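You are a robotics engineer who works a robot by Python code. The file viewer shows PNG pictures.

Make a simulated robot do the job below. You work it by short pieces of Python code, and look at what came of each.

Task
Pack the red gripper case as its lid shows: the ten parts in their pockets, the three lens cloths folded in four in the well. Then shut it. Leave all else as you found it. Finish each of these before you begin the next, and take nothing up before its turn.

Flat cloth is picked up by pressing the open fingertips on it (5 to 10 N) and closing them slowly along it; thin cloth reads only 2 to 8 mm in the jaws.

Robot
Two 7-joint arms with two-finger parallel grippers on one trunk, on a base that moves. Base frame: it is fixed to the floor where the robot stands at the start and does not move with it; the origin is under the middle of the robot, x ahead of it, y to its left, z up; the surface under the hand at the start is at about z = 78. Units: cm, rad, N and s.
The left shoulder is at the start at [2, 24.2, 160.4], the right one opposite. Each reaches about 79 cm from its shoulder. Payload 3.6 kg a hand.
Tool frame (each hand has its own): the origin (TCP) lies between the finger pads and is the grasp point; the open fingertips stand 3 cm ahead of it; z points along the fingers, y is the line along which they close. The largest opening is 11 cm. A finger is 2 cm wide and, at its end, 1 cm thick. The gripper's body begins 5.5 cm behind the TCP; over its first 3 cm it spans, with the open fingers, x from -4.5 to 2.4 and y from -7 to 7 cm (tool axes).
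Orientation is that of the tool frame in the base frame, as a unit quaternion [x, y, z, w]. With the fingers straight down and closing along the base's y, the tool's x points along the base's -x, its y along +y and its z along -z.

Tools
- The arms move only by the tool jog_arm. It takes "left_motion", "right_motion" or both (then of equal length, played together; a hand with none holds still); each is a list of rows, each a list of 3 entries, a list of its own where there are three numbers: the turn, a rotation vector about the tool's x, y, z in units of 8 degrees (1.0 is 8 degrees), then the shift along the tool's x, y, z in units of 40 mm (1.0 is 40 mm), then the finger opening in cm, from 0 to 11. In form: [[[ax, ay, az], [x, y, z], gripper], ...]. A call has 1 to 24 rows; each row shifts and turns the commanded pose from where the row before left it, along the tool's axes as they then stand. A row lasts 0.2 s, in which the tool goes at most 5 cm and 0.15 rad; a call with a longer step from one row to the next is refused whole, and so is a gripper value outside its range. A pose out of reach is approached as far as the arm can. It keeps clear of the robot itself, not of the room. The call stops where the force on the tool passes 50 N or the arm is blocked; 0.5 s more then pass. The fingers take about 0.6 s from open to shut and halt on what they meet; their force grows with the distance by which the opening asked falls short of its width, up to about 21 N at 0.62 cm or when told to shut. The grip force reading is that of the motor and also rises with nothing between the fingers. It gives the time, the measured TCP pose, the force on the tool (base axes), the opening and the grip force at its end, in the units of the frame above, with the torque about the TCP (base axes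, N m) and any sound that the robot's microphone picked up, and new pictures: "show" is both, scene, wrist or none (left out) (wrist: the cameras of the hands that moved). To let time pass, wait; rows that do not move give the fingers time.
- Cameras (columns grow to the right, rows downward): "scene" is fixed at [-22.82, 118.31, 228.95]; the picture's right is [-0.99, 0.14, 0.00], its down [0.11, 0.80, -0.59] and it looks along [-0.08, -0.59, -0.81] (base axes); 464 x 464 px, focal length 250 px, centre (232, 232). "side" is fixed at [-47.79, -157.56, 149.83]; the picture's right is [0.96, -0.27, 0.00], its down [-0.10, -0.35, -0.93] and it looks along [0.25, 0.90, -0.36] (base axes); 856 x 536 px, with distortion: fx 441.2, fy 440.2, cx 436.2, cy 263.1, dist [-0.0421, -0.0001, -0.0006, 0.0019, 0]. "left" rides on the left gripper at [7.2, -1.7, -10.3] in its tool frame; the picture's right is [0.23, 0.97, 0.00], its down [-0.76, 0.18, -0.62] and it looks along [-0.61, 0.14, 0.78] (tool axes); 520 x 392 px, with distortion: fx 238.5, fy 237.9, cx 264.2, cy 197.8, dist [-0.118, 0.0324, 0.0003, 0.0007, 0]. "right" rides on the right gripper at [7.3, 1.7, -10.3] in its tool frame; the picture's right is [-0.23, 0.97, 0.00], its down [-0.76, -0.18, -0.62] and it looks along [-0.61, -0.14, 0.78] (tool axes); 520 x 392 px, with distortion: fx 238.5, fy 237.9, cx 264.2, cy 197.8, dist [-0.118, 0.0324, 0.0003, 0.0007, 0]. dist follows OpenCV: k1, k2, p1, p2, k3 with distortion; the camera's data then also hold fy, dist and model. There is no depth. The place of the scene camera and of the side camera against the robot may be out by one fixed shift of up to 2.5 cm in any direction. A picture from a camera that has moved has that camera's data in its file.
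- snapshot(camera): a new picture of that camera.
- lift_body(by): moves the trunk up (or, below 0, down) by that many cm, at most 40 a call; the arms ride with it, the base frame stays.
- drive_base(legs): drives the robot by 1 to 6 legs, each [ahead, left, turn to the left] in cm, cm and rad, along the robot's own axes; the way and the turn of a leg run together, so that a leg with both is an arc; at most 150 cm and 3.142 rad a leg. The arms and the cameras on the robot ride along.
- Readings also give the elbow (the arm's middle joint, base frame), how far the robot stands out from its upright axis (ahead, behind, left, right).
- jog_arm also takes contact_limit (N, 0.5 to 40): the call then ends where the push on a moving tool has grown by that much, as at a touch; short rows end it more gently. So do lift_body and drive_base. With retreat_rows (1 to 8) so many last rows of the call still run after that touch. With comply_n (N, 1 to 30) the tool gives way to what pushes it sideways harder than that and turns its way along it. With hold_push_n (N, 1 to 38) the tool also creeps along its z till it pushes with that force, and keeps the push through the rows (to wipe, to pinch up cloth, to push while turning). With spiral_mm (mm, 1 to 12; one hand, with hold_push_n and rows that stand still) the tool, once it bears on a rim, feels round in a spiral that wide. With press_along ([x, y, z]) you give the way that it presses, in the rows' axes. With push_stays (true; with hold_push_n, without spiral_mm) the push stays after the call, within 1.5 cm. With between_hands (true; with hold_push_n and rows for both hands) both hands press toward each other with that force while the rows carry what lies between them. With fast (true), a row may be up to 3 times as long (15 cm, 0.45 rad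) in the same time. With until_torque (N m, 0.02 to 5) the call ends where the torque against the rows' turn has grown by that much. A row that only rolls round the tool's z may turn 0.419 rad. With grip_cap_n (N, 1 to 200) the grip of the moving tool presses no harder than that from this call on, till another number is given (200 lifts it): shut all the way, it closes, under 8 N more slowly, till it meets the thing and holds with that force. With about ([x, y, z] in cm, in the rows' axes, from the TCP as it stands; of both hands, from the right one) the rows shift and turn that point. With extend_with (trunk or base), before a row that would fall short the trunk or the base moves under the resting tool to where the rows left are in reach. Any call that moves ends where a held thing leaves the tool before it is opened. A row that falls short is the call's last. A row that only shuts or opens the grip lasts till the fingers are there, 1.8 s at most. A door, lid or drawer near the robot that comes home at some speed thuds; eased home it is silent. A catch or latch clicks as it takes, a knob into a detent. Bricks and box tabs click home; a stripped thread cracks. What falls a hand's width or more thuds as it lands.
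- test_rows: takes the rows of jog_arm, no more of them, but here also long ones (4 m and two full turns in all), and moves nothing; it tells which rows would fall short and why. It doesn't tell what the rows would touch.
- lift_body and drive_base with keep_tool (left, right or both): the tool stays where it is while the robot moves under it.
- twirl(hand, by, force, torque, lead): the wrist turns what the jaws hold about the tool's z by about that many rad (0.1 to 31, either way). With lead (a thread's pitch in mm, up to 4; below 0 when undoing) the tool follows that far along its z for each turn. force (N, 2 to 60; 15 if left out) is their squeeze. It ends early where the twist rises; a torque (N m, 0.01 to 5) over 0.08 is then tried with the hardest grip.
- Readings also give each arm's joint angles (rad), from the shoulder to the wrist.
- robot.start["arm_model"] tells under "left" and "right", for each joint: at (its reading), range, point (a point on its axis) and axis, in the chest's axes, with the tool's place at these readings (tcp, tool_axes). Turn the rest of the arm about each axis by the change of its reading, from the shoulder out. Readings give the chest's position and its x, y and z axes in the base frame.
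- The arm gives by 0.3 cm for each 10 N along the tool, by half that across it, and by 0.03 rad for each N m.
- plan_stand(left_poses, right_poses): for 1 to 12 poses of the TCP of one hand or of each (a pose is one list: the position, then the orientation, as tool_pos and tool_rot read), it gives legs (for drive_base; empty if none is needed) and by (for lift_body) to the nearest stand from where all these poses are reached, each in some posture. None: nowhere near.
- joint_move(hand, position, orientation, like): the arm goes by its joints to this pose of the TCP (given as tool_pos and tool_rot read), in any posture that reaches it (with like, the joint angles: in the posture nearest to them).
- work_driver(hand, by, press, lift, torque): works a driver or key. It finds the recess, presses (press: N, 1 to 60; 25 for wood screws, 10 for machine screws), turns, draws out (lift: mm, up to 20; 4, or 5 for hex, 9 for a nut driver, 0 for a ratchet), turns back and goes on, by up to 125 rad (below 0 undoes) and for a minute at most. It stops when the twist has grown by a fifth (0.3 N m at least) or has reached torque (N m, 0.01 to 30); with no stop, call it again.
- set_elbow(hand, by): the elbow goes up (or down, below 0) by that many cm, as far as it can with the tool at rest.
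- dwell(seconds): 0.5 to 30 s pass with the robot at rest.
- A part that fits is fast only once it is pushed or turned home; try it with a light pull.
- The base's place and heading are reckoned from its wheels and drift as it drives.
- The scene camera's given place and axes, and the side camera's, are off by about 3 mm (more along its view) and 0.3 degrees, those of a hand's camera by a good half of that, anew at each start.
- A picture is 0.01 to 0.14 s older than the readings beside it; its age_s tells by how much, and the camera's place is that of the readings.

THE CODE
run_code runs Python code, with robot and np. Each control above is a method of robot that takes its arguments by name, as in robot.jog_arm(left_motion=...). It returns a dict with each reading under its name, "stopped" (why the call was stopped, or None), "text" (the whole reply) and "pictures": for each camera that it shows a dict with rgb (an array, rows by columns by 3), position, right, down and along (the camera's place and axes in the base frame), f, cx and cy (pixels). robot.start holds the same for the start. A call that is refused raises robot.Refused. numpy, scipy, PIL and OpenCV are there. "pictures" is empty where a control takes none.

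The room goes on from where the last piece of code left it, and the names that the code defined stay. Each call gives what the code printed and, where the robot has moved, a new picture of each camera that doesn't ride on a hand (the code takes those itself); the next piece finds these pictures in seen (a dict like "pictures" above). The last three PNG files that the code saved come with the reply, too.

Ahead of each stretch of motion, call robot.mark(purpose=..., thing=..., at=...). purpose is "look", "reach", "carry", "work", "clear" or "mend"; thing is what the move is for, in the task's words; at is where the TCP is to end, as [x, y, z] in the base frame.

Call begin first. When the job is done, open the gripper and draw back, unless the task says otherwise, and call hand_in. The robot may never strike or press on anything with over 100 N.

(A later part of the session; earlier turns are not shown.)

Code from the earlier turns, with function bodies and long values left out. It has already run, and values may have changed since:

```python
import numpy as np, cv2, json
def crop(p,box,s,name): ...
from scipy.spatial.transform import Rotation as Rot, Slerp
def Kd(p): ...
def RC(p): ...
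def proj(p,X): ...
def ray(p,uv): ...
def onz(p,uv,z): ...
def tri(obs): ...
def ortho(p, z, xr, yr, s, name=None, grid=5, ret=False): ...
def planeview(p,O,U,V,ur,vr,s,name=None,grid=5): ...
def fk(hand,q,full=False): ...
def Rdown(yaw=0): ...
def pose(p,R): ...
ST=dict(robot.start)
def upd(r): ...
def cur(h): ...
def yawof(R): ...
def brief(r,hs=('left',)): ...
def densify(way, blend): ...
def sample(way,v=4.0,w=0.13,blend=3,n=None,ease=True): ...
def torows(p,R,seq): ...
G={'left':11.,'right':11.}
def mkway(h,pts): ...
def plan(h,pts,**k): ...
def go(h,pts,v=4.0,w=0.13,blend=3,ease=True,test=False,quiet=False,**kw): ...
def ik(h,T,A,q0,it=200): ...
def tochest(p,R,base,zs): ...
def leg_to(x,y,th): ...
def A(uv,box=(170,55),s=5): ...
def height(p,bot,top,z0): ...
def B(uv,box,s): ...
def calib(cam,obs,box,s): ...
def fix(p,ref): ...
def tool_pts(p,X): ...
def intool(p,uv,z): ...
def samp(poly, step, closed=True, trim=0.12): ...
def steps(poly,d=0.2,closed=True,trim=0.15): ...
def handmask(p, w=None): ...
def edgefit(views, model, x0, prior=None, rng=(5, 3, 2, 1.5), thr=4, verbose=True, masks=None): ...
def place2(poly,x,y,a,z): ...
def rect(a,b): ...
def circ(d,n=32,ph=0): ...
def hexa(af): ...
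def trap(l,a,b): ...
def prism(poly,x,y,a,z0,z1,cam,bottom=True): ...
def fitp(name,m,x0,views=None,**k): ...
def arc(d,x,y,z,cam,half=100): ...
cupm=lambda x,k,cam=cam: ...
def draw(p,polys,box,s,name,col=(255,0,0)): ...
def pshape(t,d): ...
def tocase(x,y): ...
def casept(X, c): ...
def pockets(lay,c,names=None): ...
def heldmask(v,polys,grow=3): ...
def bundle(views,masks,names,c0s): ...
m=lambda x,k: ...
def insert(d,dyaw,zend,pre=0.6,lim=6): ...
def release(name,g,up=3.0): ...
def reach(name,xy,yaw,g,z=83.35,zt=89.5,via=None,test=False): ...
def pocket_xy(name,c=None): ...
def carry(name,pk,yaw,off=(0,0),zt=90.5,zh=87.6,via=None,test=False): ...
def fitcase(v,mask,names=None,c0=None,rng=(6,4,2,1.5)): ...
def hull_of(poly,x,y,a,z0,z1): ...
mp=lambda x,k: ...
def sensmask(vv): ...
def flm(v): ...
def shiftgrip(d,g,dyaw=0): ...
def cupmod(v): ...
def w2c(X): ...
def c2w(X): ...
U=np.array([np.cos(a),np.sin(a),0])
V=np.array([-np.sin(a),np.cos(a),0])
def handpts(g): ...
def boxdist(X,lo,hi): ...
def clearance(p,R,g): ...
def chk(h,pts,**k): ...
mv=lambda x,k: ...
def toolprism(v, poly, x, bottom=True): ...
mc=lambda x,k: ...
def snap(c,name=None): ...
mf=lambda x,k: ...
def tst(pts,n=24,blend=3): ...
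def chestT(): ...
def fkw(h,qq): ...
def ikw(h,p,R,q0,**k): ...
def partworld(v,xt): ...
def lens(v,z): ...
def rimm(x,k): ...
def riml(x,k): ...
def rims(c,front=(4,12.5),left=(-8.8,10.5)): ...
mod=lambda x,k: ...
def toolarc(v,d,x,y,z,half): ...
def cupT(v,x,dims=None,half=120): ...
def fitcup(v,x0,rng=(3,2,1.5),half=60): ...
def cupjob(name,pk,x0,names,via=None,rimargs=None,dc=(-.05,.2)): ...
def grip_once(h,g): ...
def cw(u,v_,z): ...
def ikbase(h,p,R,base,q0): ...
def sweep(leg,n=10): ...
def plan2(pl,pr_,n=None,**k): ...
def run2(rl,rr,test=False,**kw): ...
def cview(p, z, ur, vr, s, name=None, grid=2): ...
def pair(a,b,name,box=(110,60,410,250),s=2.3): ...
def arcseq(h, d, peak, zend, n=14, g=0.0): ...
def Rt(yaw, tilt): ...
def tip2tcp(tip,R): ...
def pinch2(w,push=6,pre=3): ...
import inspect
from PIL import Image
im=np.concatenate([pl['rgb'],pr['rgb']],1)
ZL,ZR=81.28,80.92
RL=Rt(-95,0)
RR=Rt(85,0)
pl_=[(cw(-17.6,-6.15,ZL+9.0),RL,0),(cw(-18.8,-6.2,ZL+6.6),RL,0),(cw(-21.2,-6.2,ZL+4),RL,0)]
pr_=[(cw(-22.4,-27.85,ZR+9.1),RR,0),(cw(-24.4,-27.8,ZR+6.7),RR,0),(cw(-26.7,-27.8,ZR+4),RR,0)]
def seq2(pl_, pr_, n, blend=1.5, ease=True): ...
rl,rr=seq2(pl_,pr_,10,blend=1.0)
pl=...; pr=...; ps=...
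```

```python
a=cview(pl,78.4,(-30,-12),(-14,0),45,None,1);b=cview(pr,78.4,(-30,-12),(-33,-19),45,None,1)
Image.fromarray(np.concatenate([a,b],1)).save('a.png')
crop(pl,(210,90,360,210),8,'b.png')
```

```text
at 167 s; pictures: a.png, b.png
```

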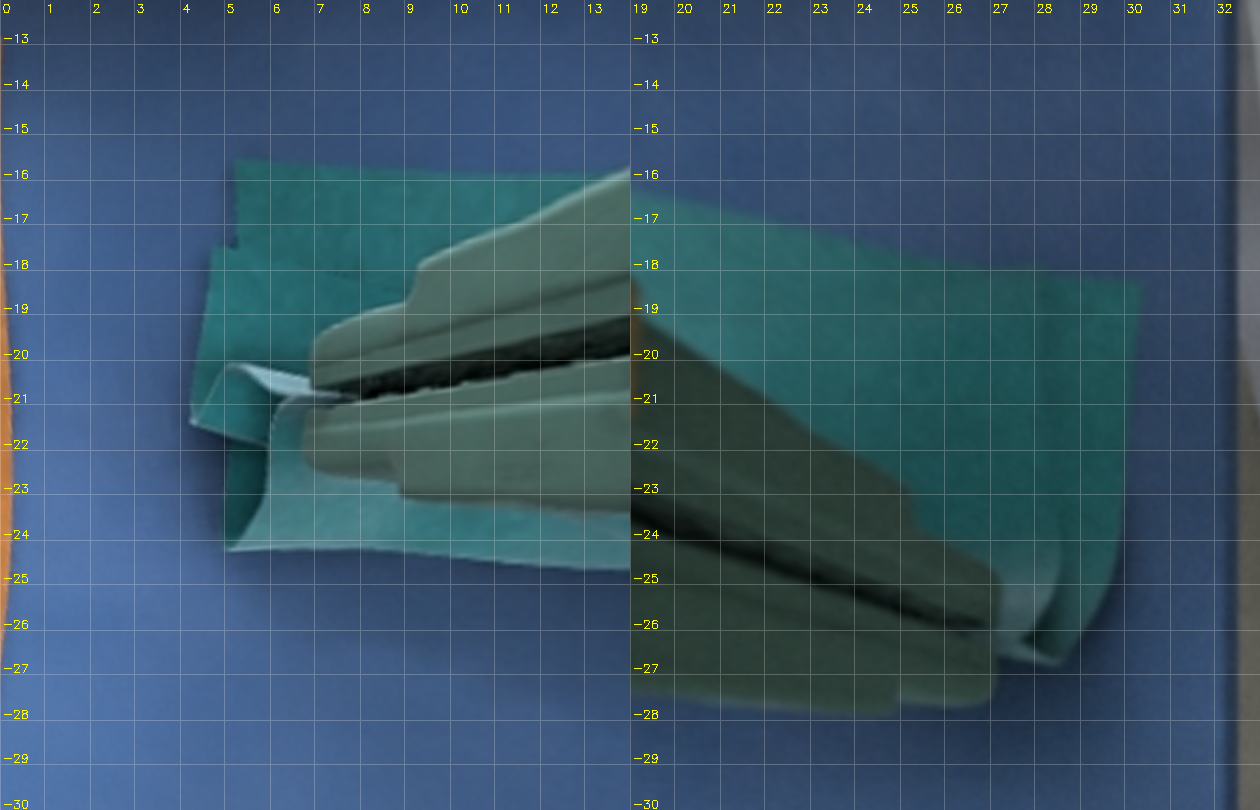

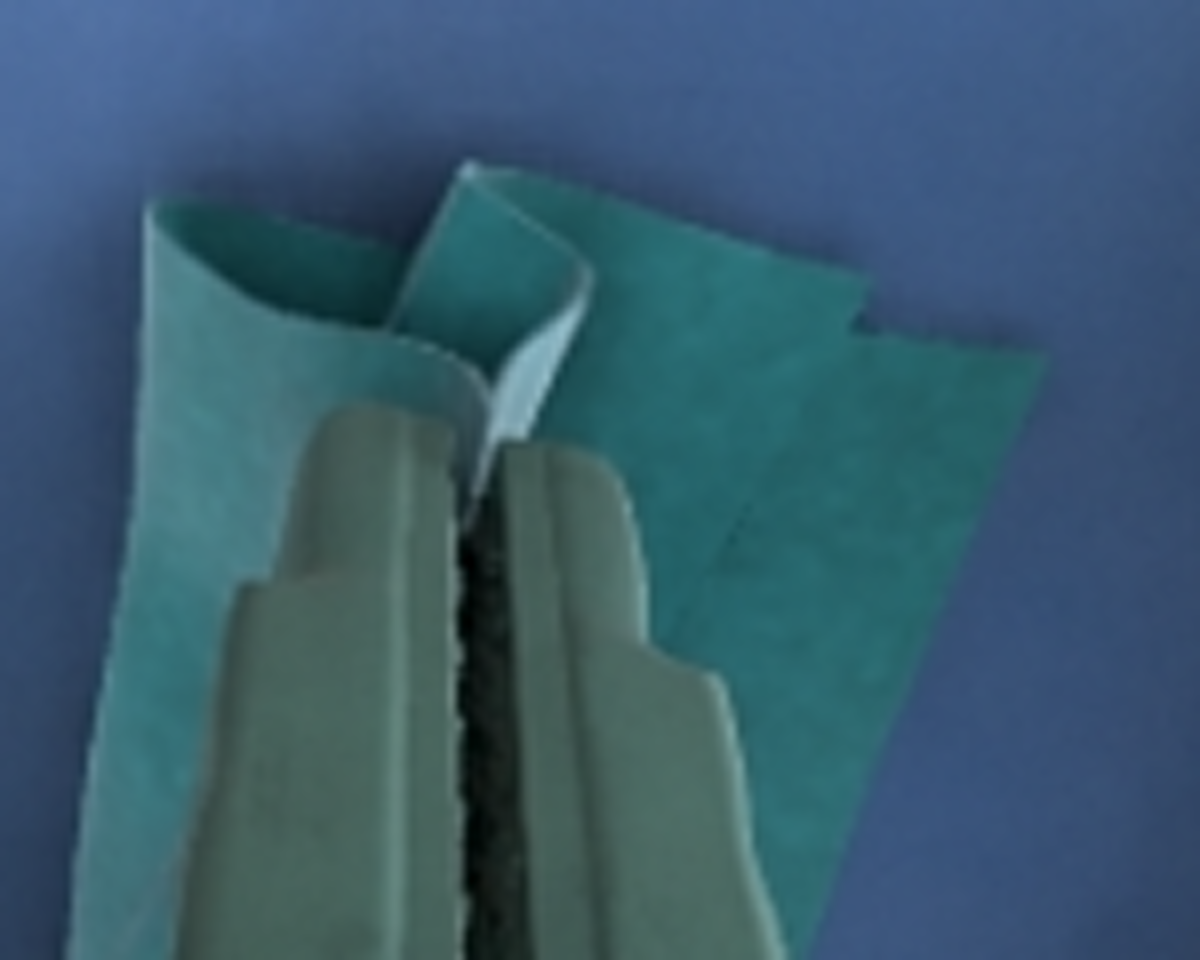

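```python
pl_=[(cw(-24.0,-6.45,ZL+2.4),RL,0),(cw(-25.9,-6.6,ZL+.7),RL,0)]
pr_=[(cw(-28.6,-28.2,ZR+2.3),RR,0),(cw(-29.7,-28.45,ZR+.6),RR,0)]
rl,rr=seq2(pl_,pr_,6,blend=1.0)
if run2(rl,rr,test=True):
    run2(rl,rr)
    pl=snap('left','gL_lay2');pr=snap('right','gR_lay2');ps=snap('side')
    pair(pl,pr,'a.png',(130,60,430,270),2.6)
    a=cview(pl,78.4,(-32,-14),(-14,0),45,None,1);b=cview(pr,78.4,(-32,-14),(-33,-19),45,None,1)
    Image.fromarray(np.concatenate([a,b],1)).save('b.png')
    crop(ps,(570,260,710,370),8,'c.png')
```

```text
6 every row is in reach
t=168.5 stop=None | left p=[ 45.67 -41.85  81.98] yaw=-100.9 z=[-0.006 -0.002 -1.   ] F=[-0.1, 0.1, 0.1] w=0.23 g=7.9 el=[41.09, -17.8, 116.51] q=[ 1.19  0.39 -1.97  1.58  1.44 -1.23  0.06]| right p=[ 39.75 -63.19  81.51] yaw=79.3 z=[ 0.003 -0.    -1.   ] F=[0.2, 0.2, 0.0] w=0.19 g=20.8 el=[23.4, -86.61, 105.39] q=[ 0.55  0.49 -1.2   1.74  1.18 -1.79  0.2 ] ["left joints allow a turn about the tool's z of: [2.967, -2.967]", "right joints allow a turn about the tool's z of: [3.316, -3.316]", 'stops so far: 1']
at 169 s; pictures: scene, side, a.png, b.png, c.png
```

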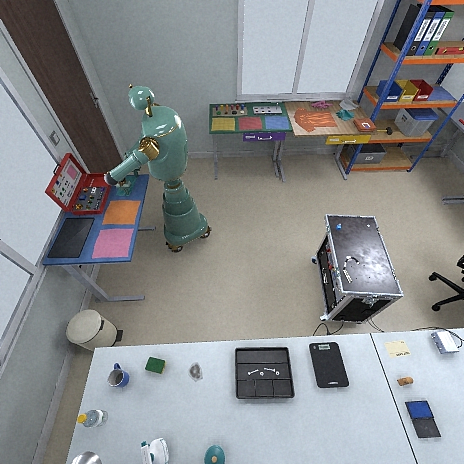

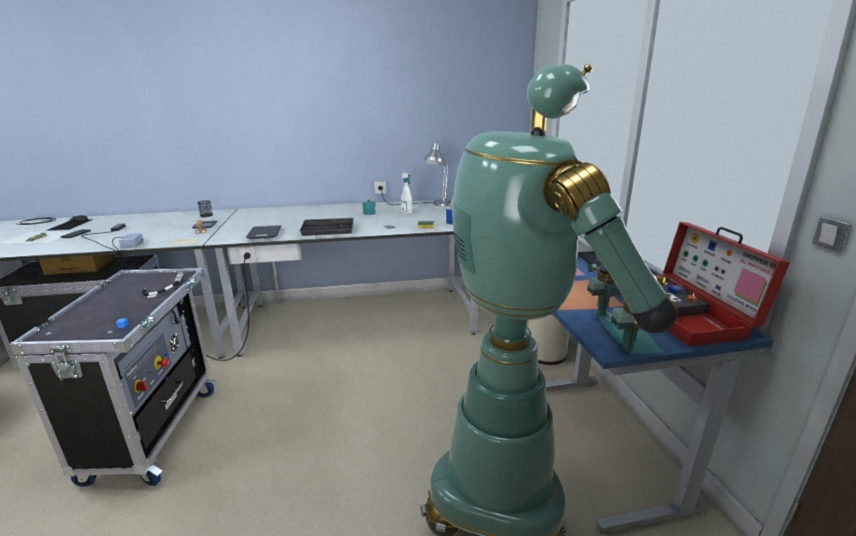

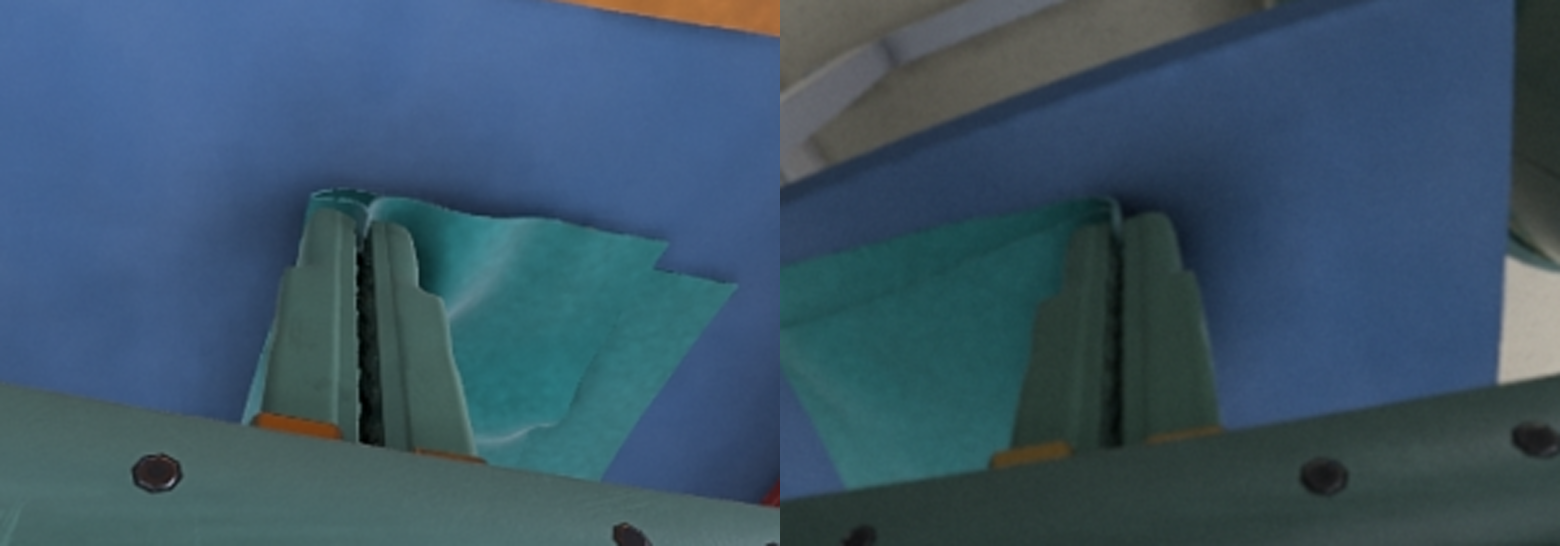

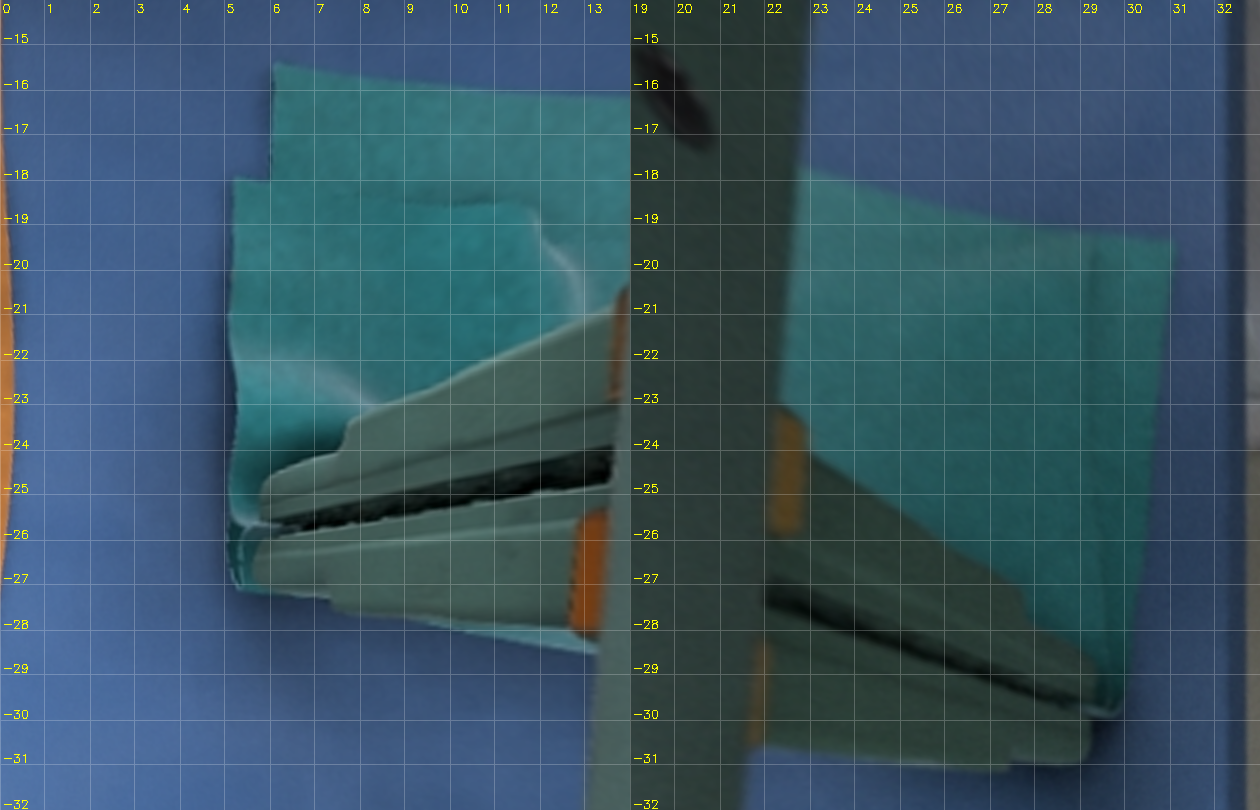

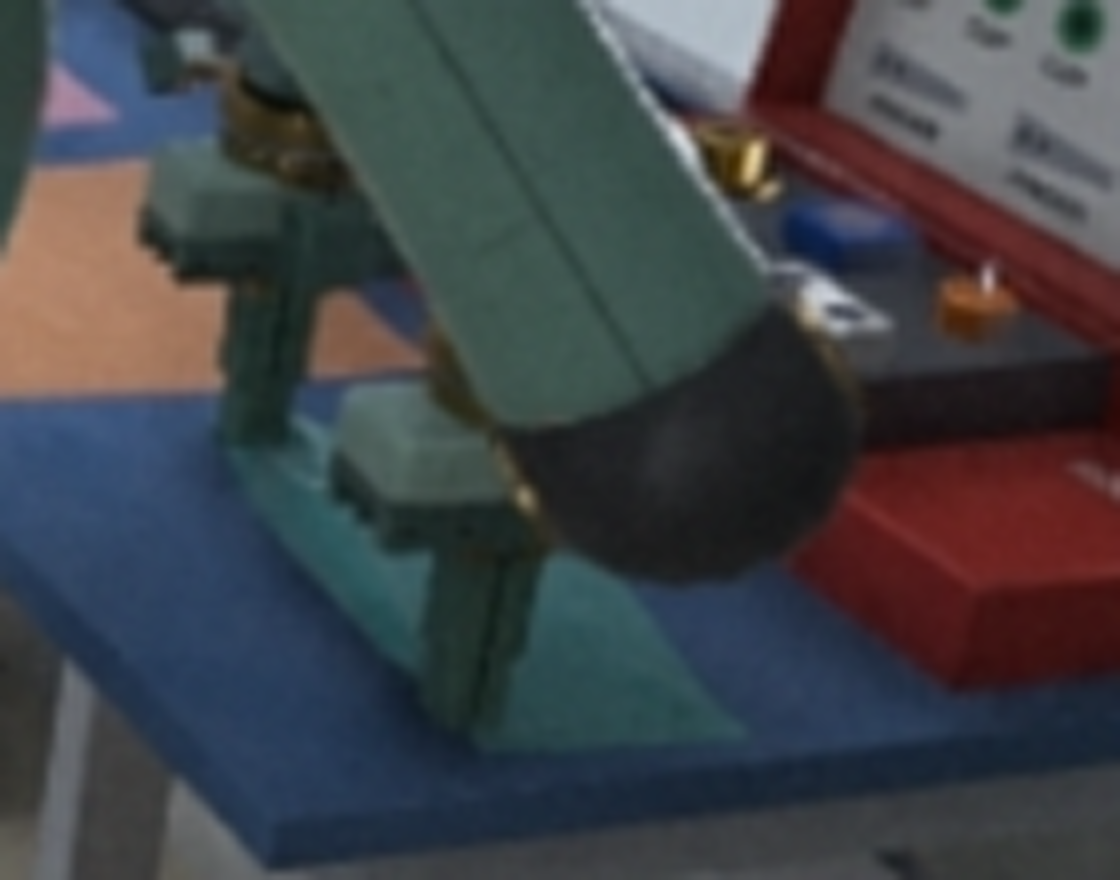

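```python
pL,_=cur('left');pR,_=cur('right')
sl=[(pL,RL,1.5),(pL+[0,0,.3],RL,3.),(pL+[0,0,1.5],RL,4.),(pL+[0,0,4],RL,4.5),(pL+[0,0,7],RL,4.5),(pL+[0,0,8.5],RL,4.5)]
sr=[(pR,RR,1.5),(pR+[0,0,.3],RR,3.),(pR+[0,0,1.5],RR,4.),(pR+[0,0,4],RR,4.5),(pR+[0,0,7],RR,4.5),(pR+[0,0,8.5],RR,4.5)]
rl=torows(*cur('left'),sl);rr=torows(*cur('right'),sr)
robot.mark(purpose='clear',thing='green lens cloth',at=list(pL+[0,0,8.5]))
run2(rl,rr)
pl=snap('left','gL_half');pr=snap('right','gR_half');ps=snap('side')
pair(pl,pr,'a.png',(130,60,430,270),2.6)
a=cview(pl,78.4,(-34,-12),(-20,0),36,None,1);b=cview(pr,78.4,(-34,-12),(-34,-14),36,None,1)
Image.fromarray(np.concatenate([a,b],1)).save('b.png')
crop(ps,(570,260,710,370),8,'c.png')
```

```text
t=170.3 stop=None | left p=[ 45.68 -41.86  90.47] yaw=-100.4 z=[ 0.005  0.004 -1.   ] F=[0.0, -0.2, 0.2] w=4.52 g=0.1 el=[42.7, -15.89, 121.69] q=[ 1.37  0.46 -1.95  1.82  1.58 -1.39  0.21]| right p=[ 39.77 -63.16  89.97] yaw=79.6 z=[ 0.003 -0.    -1.   ] F=[0.0, 0.3, -0.3] w=4.48 g=0.0 el=[25.5, -88.41, 107.79] q=[ 0.66  0.55 -1.17  1.98  1.46 -2.08  0.44] ["left joints allow a turn about the tool's z of: [3.142, -2.793]", "right joints allow a turn about the tool's z of: [2.967, -3.491]", 'stops so far: 1']
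at 170 s; pictures: scene, side, a.png, b.png, c.png
```

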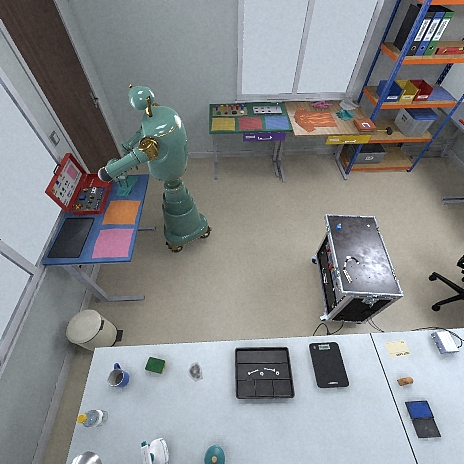

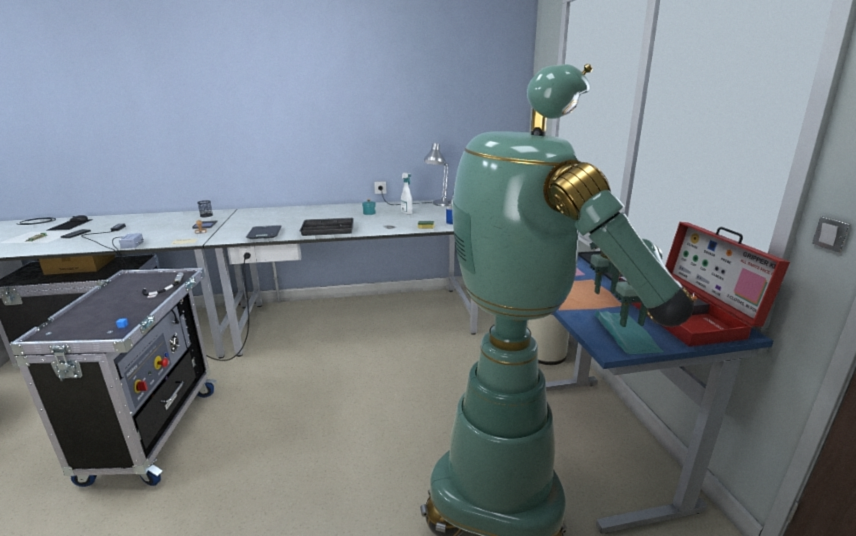

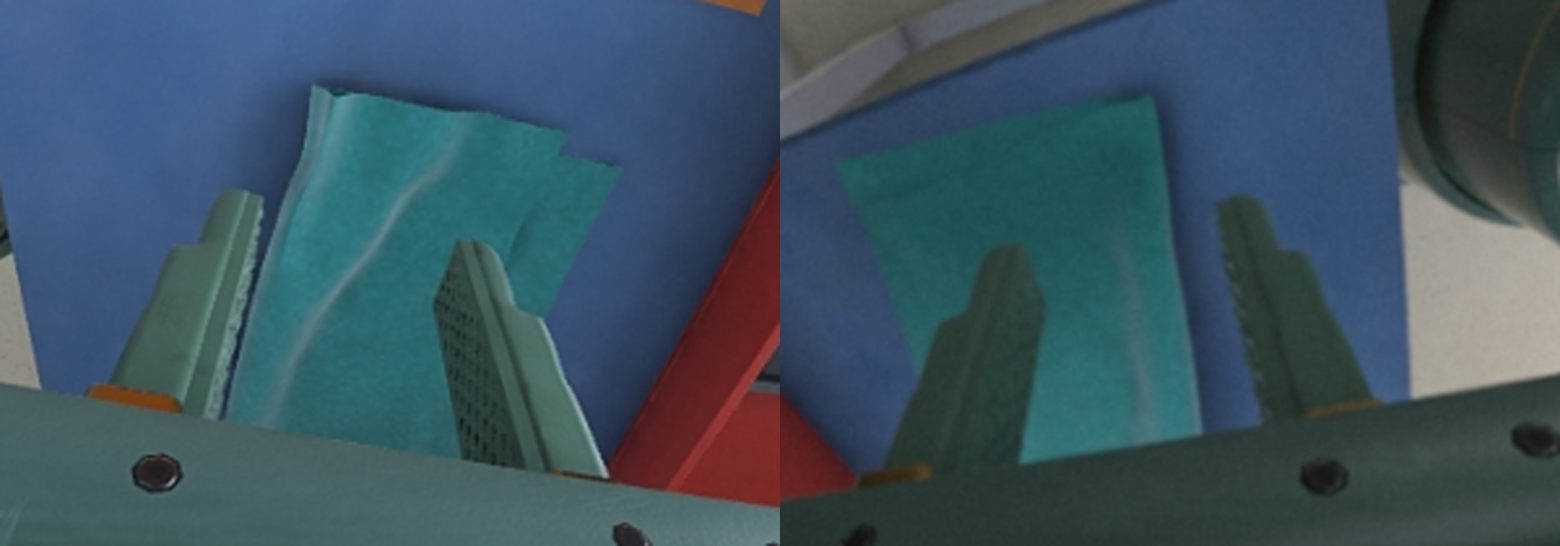

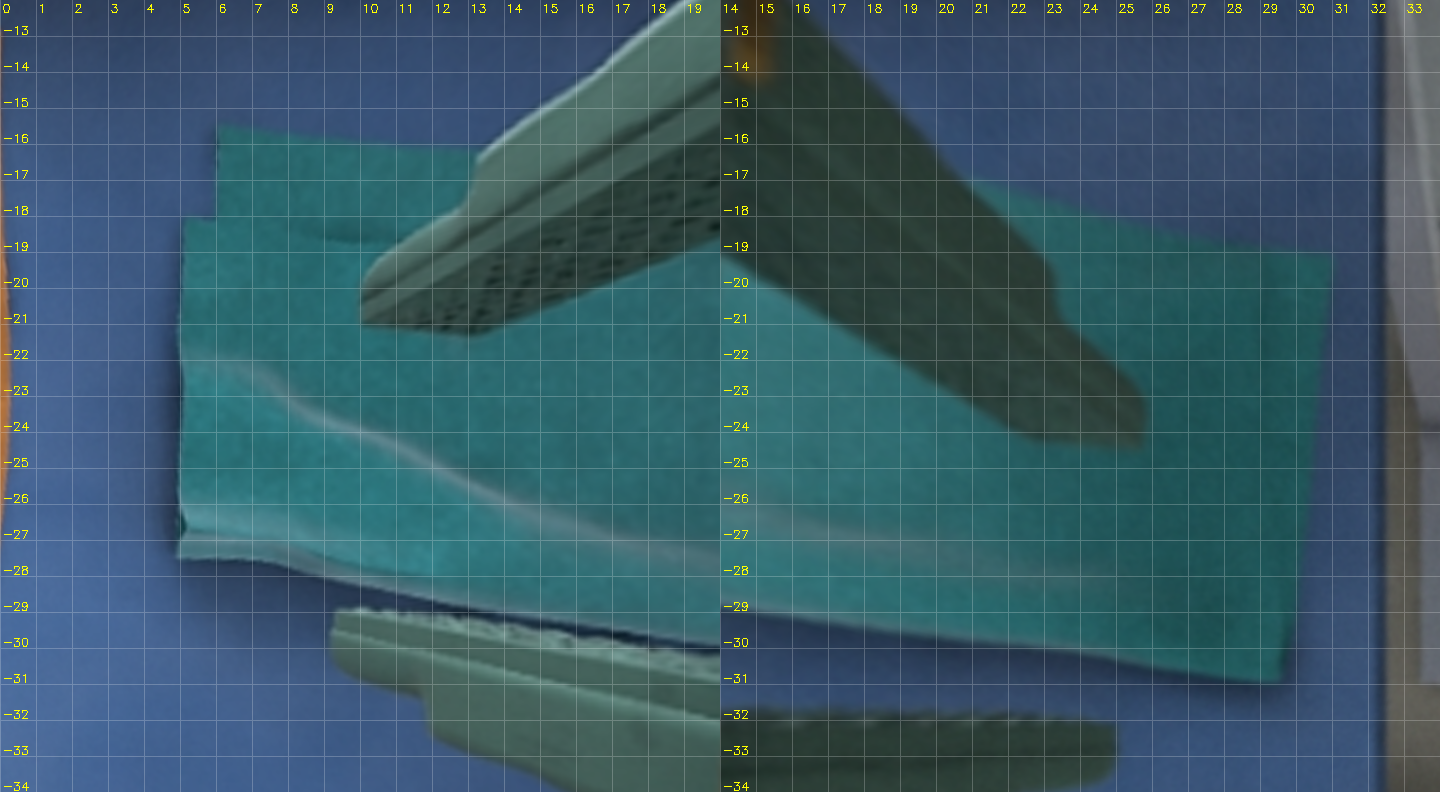

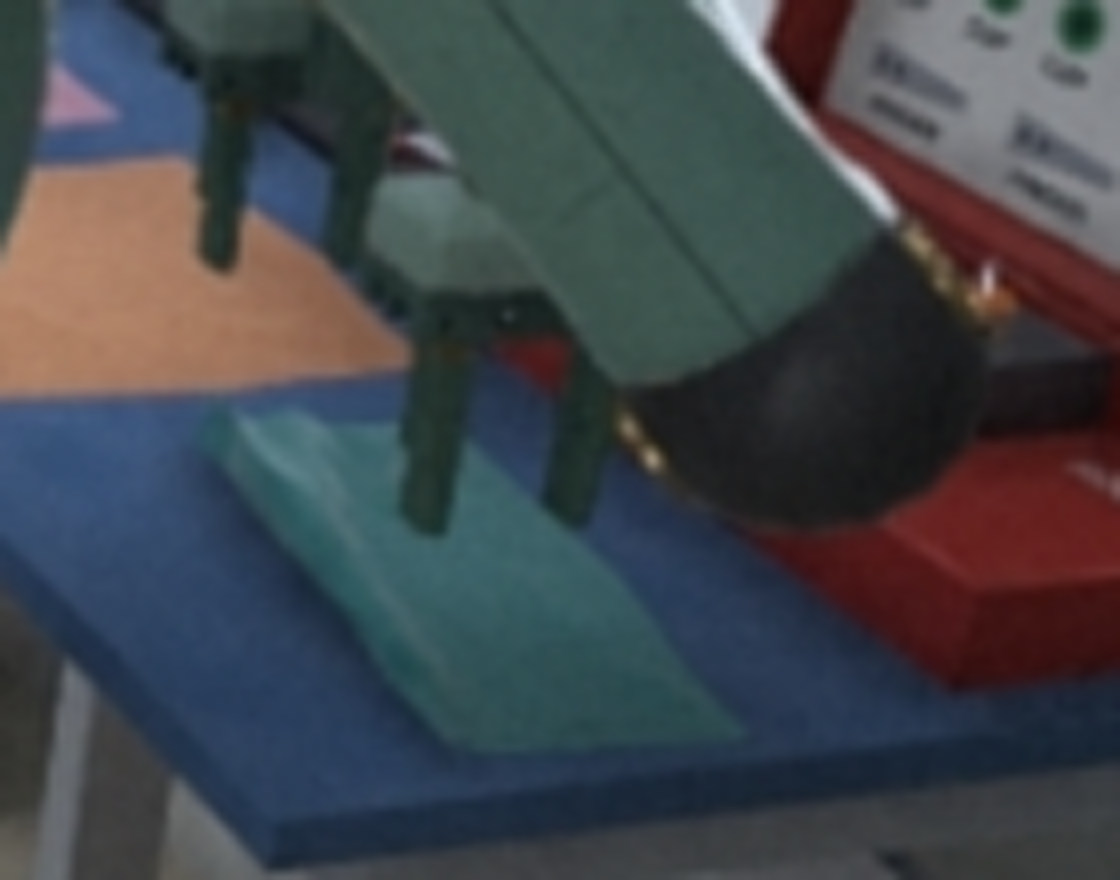

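```python
TZ={'left':78.28,'right':77.92}
def pp(c,th,s,tilt,h,dy=0):
    # pair pose: centre (u,v), th: 0 left hand at +v, -90 left hand far; s half distance of the tips; h tip height over the table
    d=np.array([-np.sin(np.radians(th)),np.cos(np.radians(th))]);out={}
    for hand,sg in(('left',1),('right',-1)):
        R=Rt(-90*sg+th+dy,tilt);q=np.array(c[:2])+sg*s*d
        out[hand]=(tip2tcp(cw(q[0],q[1],TZ[hand]+h),R),R)
    return out
def ppnow():
    t={h:w2c(cur(h)[0]+3*cur(h)[1][:,2]) for h in TZ};d=t['left'][:2]-t['right'][:2]
    tilt=np.mean([np.degrees(np.arccos(-cur(h)[1][2,2])) for h in TZ])
    return np.r_[(t['left'][:2]+t['right'][:2])/2,np.degrees(np.arctan2(-d[0],d[1])),np.linalg.norm(d)/2,tilt,np.mean([t[h][2]-TZ[h] for h in TZ])]
def ppseq(keys,n=None,v=3.5,w=.125,blend=2.,g=None,ease=True,start=None):
    # keys: [u,v,th,s,tilt,h]; the start's misfit to the pair form fades out
    K=np.array([ppnow() if start is None else start]+[list(k) for k in keys],float)
    P=lambda k:pp(k[:2],*k[2:])
    def dist(a,b):
        m=8;tot=0
        for i in range(m):
            A,Bq=P(a+(b-a)*i/m),P(a+(b-a)*(i+1)/m)
            tot+=max(max(np.linalg.norm(A[h][0]-Bq[h][0]),v/w*Rot.from_matrix(A[h][1].T@Bq[h][1]).magnitude()) for h in TZ)
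        return max(tot,1e-3)
    S=np.r_[0,np.cumsum([dist(a,b) for a,b in zip(K[:-1],K[1:])])]
    def wts(n):
        x=np.ones(n)
        if ease and n>=3: x[0]=.55;x[-1]=.45
        if ease and n>=7: x[0]=.4;x[1]=.8;x[-2]=.7;x[-1]=.3
        return x
    if n is None:
        n=1
        while wts(n).sum()*v<S[-1]: n+=1
    s=np.cumsum(wts(n));s=s/s[-1]*S[-1];s[-1]=S[-1]
    P0=P(K[0]);res={h:(cur(h)[0]-P0[h][0],Rot.from_matrix(P0[h][1].T@cur(h)[1]).as_rotvec()) for h in TZ}
    seq={h:[] for h in TZ}
    for t in s:
        b=min(blend,t,S[-1]-t);tt=np.clip(np.linspace(t-b,t+b,11),0,S[-1])
        k=np.array([np.interp(tt,S,K[:,j]).mean() for j in range(6)]);Q=P(k);f=1-t/S[-1]
        for h in TZ:
            gg=G[h] if g is None else float(np.interp(t,S,[G[h]]+list(g)))
            seq[h].append((Q[h][0]+f*res[h][0],Q[h][1]@Rot.from_rotvec(f*res[h][1]).as_matrix(),gg))
    global LASTSEQ;LASTSEQ=seq
    return torows(*cur('left'),seq['left']),torows(*cur('right'),seq['right'])
print(ppnow())
for tilt in(10,12,15):
  for th in(-95,85):
    rl,rr=ppseq([[-23.5,-17.75,th,4.8,tilt,3.5],[-23.5,-17.75,th,4.8,tilt,0]])
    print(tilt,th,end=' ');run2(rl,rr,test=True)
```

```text
[-27.77032913 -17.51250615  -9.96237265  11.05899663   0.25298811
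   9.12003302]
10 -95 15 every row is in reach
10 85 17 every row is in reach
12 -95 15 every row is in reach
12 85 17 every row is in reach
15 -95 15 left hand would fall short: row 15 (row 15: the arm is stretched; short by 0.8 cm and 0.0 rad; the last pose is in reach with the trunk moved by -10.0 cm; with extend_with the robot looks for a place from which the rows are in reach)
15 85 17 every row is in reach
at 170 s; pictures: scene, side
```

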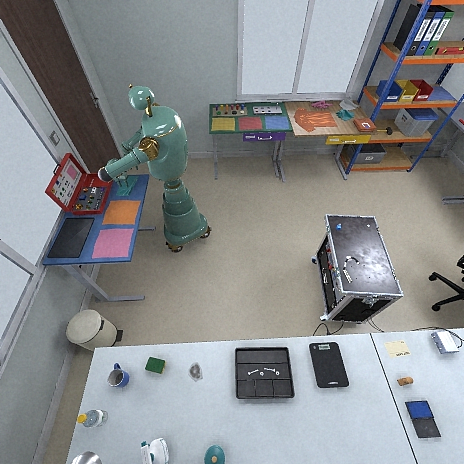

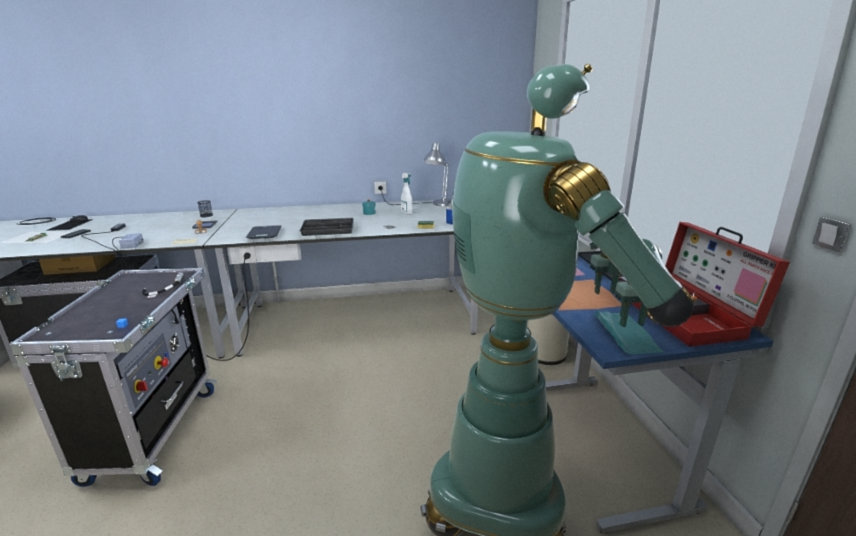

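```python
print(ST['robot x, y, heading'],[ (k,ST[k]) for k in ST if 'stands' in k or 'chest' in k or 'trunk' in k])
for th in(-95,85):
  for tilt,cu,h in((10,-23.5,-1.5),(10,-22.5,-1.),(12,-23.5,-1.5),(12,-26.5,0),(12,-29.5,0),(12,-32.5,0)):
    rl,rr=ppseq([[cu,-17.75,th,4.8,tilt,3.5],[cu,-17.75,th,4.8,tilt,h]])
    print(th,tilt,cu,h,end=' ');run2(rl,rr,test=True)
```

```text
[8.1, -48.87, -0.085] [('trunk travel left (down, up)', [-41.8, 34.5]), ('stands out', [43.0, 31.0, 42.0, 45.0]), ('chest position', [10.11, -48.94, 130.49]), ('chest axes', [[0.9948, -0.08, -0.0629], [0.0802, 0.9968, 0.0], [0.0627, -0.005, 0.998]])]
-95 10 -23.5 -1.5 16 every row is in reach
-95 10 -22.5 -1.0 16 left hand would fall short: row 16 (row 16: joint 2 at its end (1 is at the shoulder); short by 0.5 cm and 0.0 rad; the last pose is in reach with the trunk moved by -10.0 cm; with extend_with the robot looks for a place from which the rows are in reach)
-95 12 -23.5 -1.5 16 left hand would fall short: row 16 (row 16: the arm is stretched; short by 0.9 cm and 0.0 rad; the last pose is in reach with the trunk moved by -10.0 cm; with extend_with the robot looks for a place from which the rows are in reach)
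-95 12 -26.5 0 15 every row is in reach
-95 12 -29.5 0 15 every row is in reach
-95 12 -32.5 0 15 every row is in reach
85 10 -23.5 -1.5 17 every row is in reach
85 10 -22.5 -1.0 17 every row is in reach
85 12 -23.5 -1.5 17 every row is in reach
85 12 -26.5 0 17 every row is in reach
85 12 -29.5 0 17 every row is in reach
85 12 -32.5 0 17 every row is in reach
at 170 s; pictures: scene, side
```

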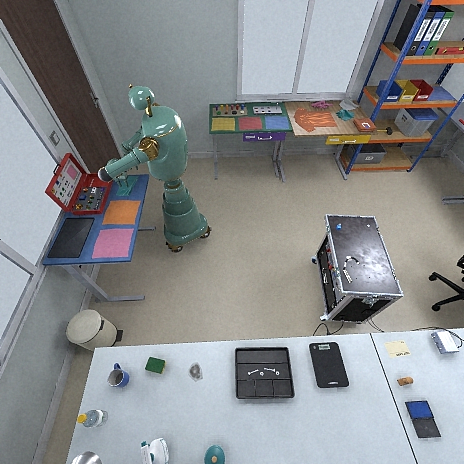

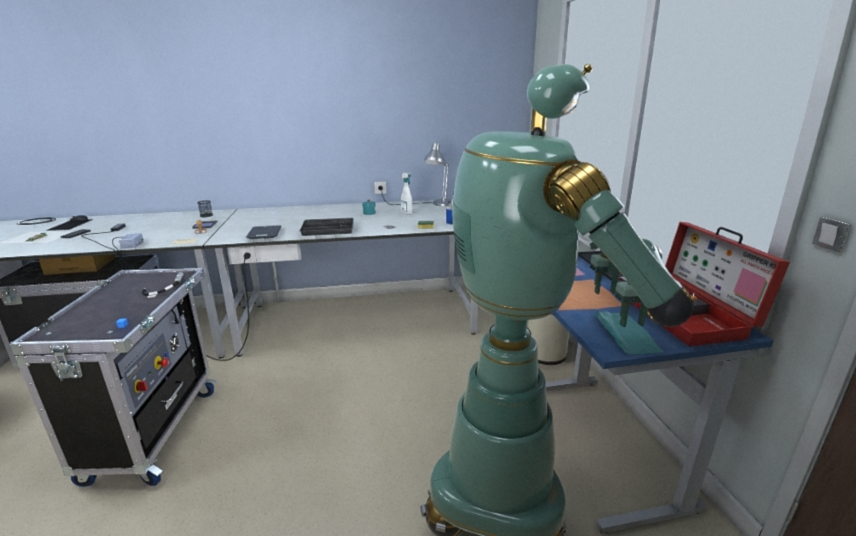

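```python
def keytest(keys,sub,du=0,dv=0):
    K=[ppnow()]+[np.array(k,float)+[du,dv,0,0,0,0] for k in keys];seq={h:[] for h in TZ}
    for a,b,m in zip(K[:-1],K[1:],sub):
        for i in range(1,m+1):
            k=a+(b-a)*i/m;Q=pp(k[:2],*k[2:])
            for h in TZ: seq[h].append((Q[h][0],Q[h][1],4.5))
    return run2(torows(*cur('left'),seq['left']),torows(*cur('right'),seq['right']),test=True)
for du,dv in((-6,0),(-8,0),(-8,2),(-8,4)):
  for th in(-95,85):
    print(du,dv,th,end=' ')
    keytest([[-23.5,-17.75,th,4.8,12,3.5],[-23.5,-17.75,th,4.8,12,-1],[-23.5,-17.75,th,4.8,12,14],[-18,-21.5,0,4.8,12,19],[5,-21.5,0,4.8,12,18],[5,-21.5,0,4.8,12,12],[-6,-21.5,0,4.8,12,1]],[5,1,2,6,3,1,3],du,dv)
```

```text
-6 0 -95 21 left hand would fall short: row 17, 18, 19, 20 (row 17: the arm is stretched; short by 2.3 cm and 0.0 rad; another posture of the arm reaches the last pose; with extend_with the robot looks for a place from which the rows are in reach)
right hand would fall short: row 18 (row 18: the arm is stretched; short by 3.0 cm and 0.0 rad; another posture of the arm reaches the last pose; with extend_with the robot looks for a place from which the rows are in reach)
-6 0 85 21 left hand would fall short: row 17, 18, 19, 20 (row 17: the arm is stretched; short by 2.3 cm and 0.0 rad; another posture of the arm reaches the last pose; with extend_with the robot looks for a place from which the rows are in reach)
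right hand would fall short: row 18 (row 18: the arm is stretched; short by 3.0 cm and 0.0 rad; another posture of the arm reaches the last pose; with extend_with the robot looks for a place from which the rows are in reach)
-8 0 -95 21 left hand would fall short: row 17, 18, 19 (row 17: the arm is stretched; short by 0.3 cm and 0.0 rad; another posture of the arm reaches the last pose; with extend_with the robot looks for a place from which the rows are in reach)
right hand would fall short: row 8, 9 (row 8: the arm would meet the robot's body; short by 2.8 cm and 0.0 rad; another posture of the arm reaches the last pose; with extend_with the robot looks for a place from which the rows are in reach)
-8 0 85 21 left hand would fall short: row 8, 18, 19 (row 8: the arm would meet the robot's body; short by 2.7 cm and 0.0 rad; another posture of the arm reaches the last pose; with extend_with the robot looks for a place from which the rows are in reach)
-8 2 -95 21 left hand would fall short: row 18 (row 18: the arm is stretched; short by 3.8 cm and 0.0 rad; another posture of the arm reaches the last pose; with extend_with the robot looks for a place from which the rows are in reach)
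right hand would fall short: row 8, 9 (row 8: the arm would meet the robot's body; short by 1.8 cm and 0.0 rad; another posture of the arm reaches the last pose; with extend_with the robot looks for a place from which the rows are in reach)
-8 2 85 21 left hand would fall short: row 8, 18 (row 8: the arm would meet the robot's body; short by 2.3 cm and 0.0 rad; another posture of the arm reaches the last pose; with extend_with the robot looks for a place from which the rows are in reach)
-8 4 -95 21 left hand would fall short: row 18 (row 18: the arm is stretched; short by 2.0 cm and 0.0 rad; another posture of the arm reaches the last pose; with extend_with the robot looks for a place from which the rows are in reach)
right hand would fall short: row 8, 9 (row 8: the arm would meet the robot's body; short by 0.9 cm and 0.0 rad; another posture of the arm reaches the last pose; with extend_with the robot looks for a place from which the rows are in reach)
-8 4 85 21 left hand would fall short: row 8, 18 (row 8: the arm would meet the robot's body; short by 1.1 cm and 0.0 rad; another posture of the arm reaches the last pose; with extend_with the robot looks for a place from which the rows are in reach)
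at 170 s; pictures: scene, side
```

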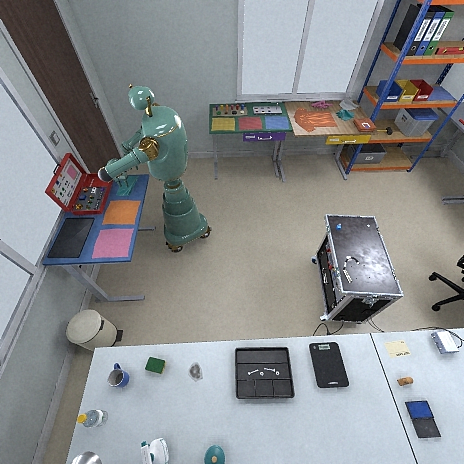

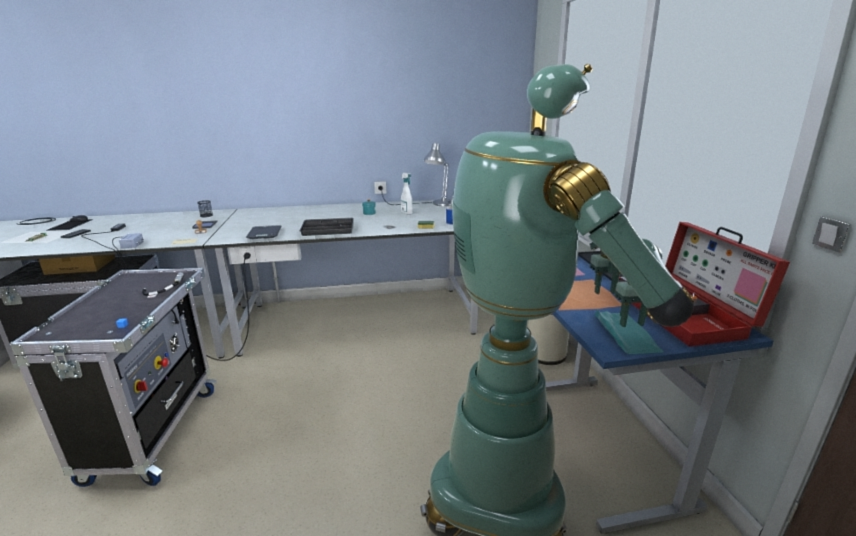

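```python
def pp(c,th,s,tilt,h,lean=0):
    d=np.array([-np.sin(np.radians(th)),np.cos(np.radians(th))]);out={}
    Ln=Rot.from_rotvec(-np.radians(lean)*(d[0]*U+d[1]*V)).as_matrix()
    for hand,sg in(('left',1),('right',-1)):
        R=Ln@Rt(-90*sg+th,tilt);q=np.array(c[:2])+sg*s*d
        out[hand]=(tip2tcp(cw(q[0],q[1],TZ[hand]+h),R),R)
    return out
def ppnow():
    t={h:w2c(cur(h)[0]+3*cur(h)[1][:,2]) for h in TZ};d=t['left'][:2]-t['right'][:2];dn=d/np.linalg.norm(d)
    D=dn[0]*U+dn[1]*V;F=np.cross(D,[0,0,1]);zl,zr=cur('left')[1][:,2],cur('right')[1][:,2]
    tilt=np.degrees(np.arcsin((zr-zl)@D/2));m=zl+zr
    return np.r_[(t['left'][:2]+t['right'][:2])/2,np.degrees(np.arctan2(-d[0],d[1])),np.linalg.norm(d)/2,tilt,np.mean([t[h][2]-TZ[h] for h in TZ]),np.degrees(np.arctan2(m@F,-m[2]))]
src=inspect.getsource(ppseq).replace("[list(k) for k in keys]","[(list(k)+[0])[:7] for k in keys]").replace("range(6)]);Q","range(7)]);Q");exec(src)
def keytest(keys,sub,du=0,dv=0):
    K=[ppnow()]+[np.array((list(k)+[0])[:7],float)+[du,dv,0,0,0,0,0] for k in keys];seq={h:[] for h in TZ}
    for a,b,m in zip(K[:-1],K[1:],sub):
        for i in range(1,m+1):
            k=a+(b-a)*i/m;Q=pp(k[:2],*k[2:])
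            for h in TZ: seq[h].append((Q[h][0],Q[h][1],4.5))
    return run2(torows(*cur('left'),seq['left']),torows(*cur('right'),seq['right']),test=True)
print(ppnow(),pp((0,0),0,4.8,12,0,20)['left'][1][:,2])
for du,dv in((-3,0),(-4.5,0),(-4.5,2),(-6,2)):
  for th in(-95,85):
    print(du,dv,th,end=' ')
    keytest([[-23.5,-17.75,th,4.8,12,3.5],[-23.5,-17.75,th,4.8,12,-1],[-23.5,-17.75,th,4.8,12,13],[-18,-21.5,0,4.8,12,18.5],[5,-21.5,0,4.8,12,17,25],[6,-21.5,0,4.8,12,12,25],[-6,-21.5,0,4.8,12,1]],[5,1,2,6,3,1,3],du,dv)
```

```text
[-27.77032913 -17.51250615  -9.96237265  11.05899663  -0.12686916
   9.12003302   0.17757733] [ 0.31286984 -0.23929246 -0.91915808]
-3 0 -95 21 left hand would fall short: row 21 (row 21: the arm is stretched; short by 4.2 cm and 0.122 rad; the last pose is in reach with the trunk moved by -10.0 cm; with extend_with the robot looks for a place from which the rows are in reach)
-3 0 85 21 left hand would fall short: row 21 (row 21: the arm is stretched; short by 4.2 cm and 0.122 rad; the last pose is in reach with the trunk moved by -10.0 cm; with extend_with the robot looks for a place from which the rows are in reach)
-4.5 0 -95 21 every row is in reach
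-4.5 0 85 21 every row is in reach
-4.5 2 -95 21 every row is in reach
-4.5 2 85 21 every row is in reach
-6 2 -95 21 every row is in reach
-6 2 85 21 every row is in reach
at 170 s; pictures: scene, side
```

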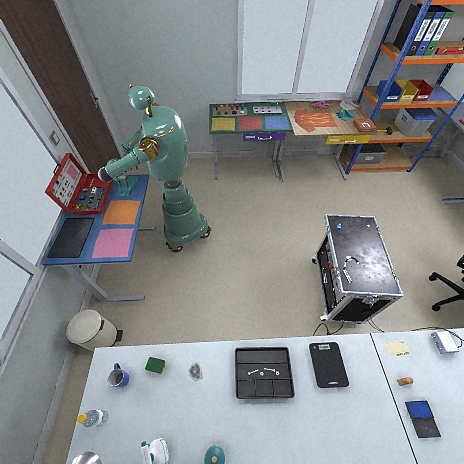

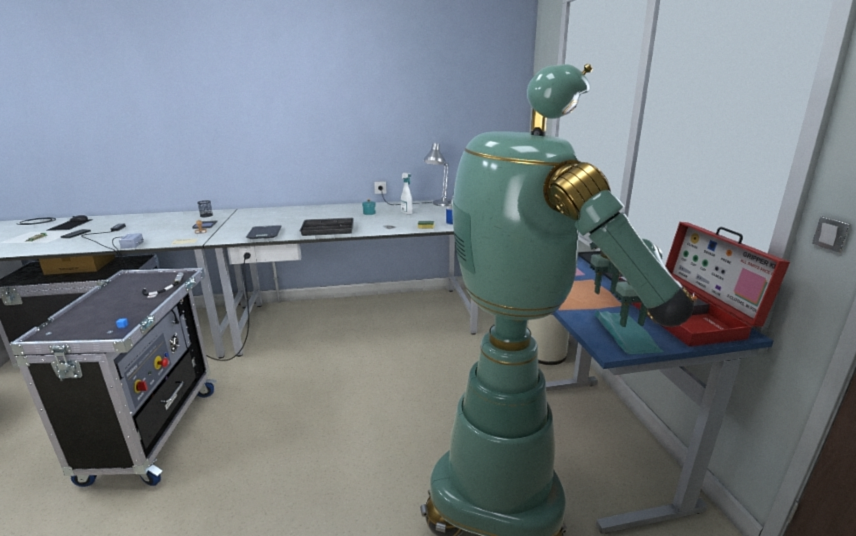

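```python
robot.mark(purpose='reach',thing='green lens cloth: second fold',at=list(pp((-23.5,-17.75),-95,4.8,12,0)['left'][0]))
r=upd(robot.drive_base(legs=[[6,-2,0]]));print(r['stopped'],ST['robot x, y, heading'],w2c(np.r_[ST['robot x, y, heading'][:2],0]),ppnow())
rl,rr=ppseq([[-23.5,-17.75,-95,4.8,12,3.5]])
if run2(rl,rr,test=True):
    run2(rl,rr)
    pl=snap('left','gL_f2');pr=snap('right','gR_f2');ps=snap('side')
    Image.fromarray(np.concatenate([pl['rgb'],pr['rgb']],1)).resize((1560,588),Image.LANCZOS).save('a.png')
    a=cview(pl,78.4,(-34,-12),(-33,-3),30,None,1);b=cview(pr,78.4,(-34,-12),(-33,-3),30,None,1)
    Image.fromarray(np.concatenate([a,b],0)).save('b.png')
```

```text
None [13.38, -51.22, -0.078] [-57.11309641 -19.07306788   0.        ] [-2.18756723e+01 -1.94024204e+01 -9.83466685e+00  1.10948688e+01
 -2.02563756e-01  9.16004202e+00 -1.43399697e-02]
14 every row is in reach
t=175.0 stop=None | left p=[ 52.31 -54.24  84.61] yaw=169.3 z=[-0.204  0.043 -0.978] F=[-0.4, -0.1, -0.1] w=4.52 g=0.0 el=[47.0, -30.28, 115.31] q=[ 1.15  0.07 -1.79  1.18  1.83 -1.52 -1.63]| right p=[ 41.62 -52.24  84.29] yaw=-10.8 z=[ 0.203 -0.035 -0.979] F=[0.2, 0.2, 0.1] w=4.48 g=0.1 el=[24.0, -76.89, 100.19] q=[ 0.29  0.1  -1.14  1.77  0.77 -2.1   1.97] ["left joints allow a turn about the tool's z of: [1.396, -4.887]", "right joints allow a turn about the tool's z of: [1.047, -5.76]", 'stops so far: 1']
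at 175 s; pictures: scene, side, a.png, b.png
```

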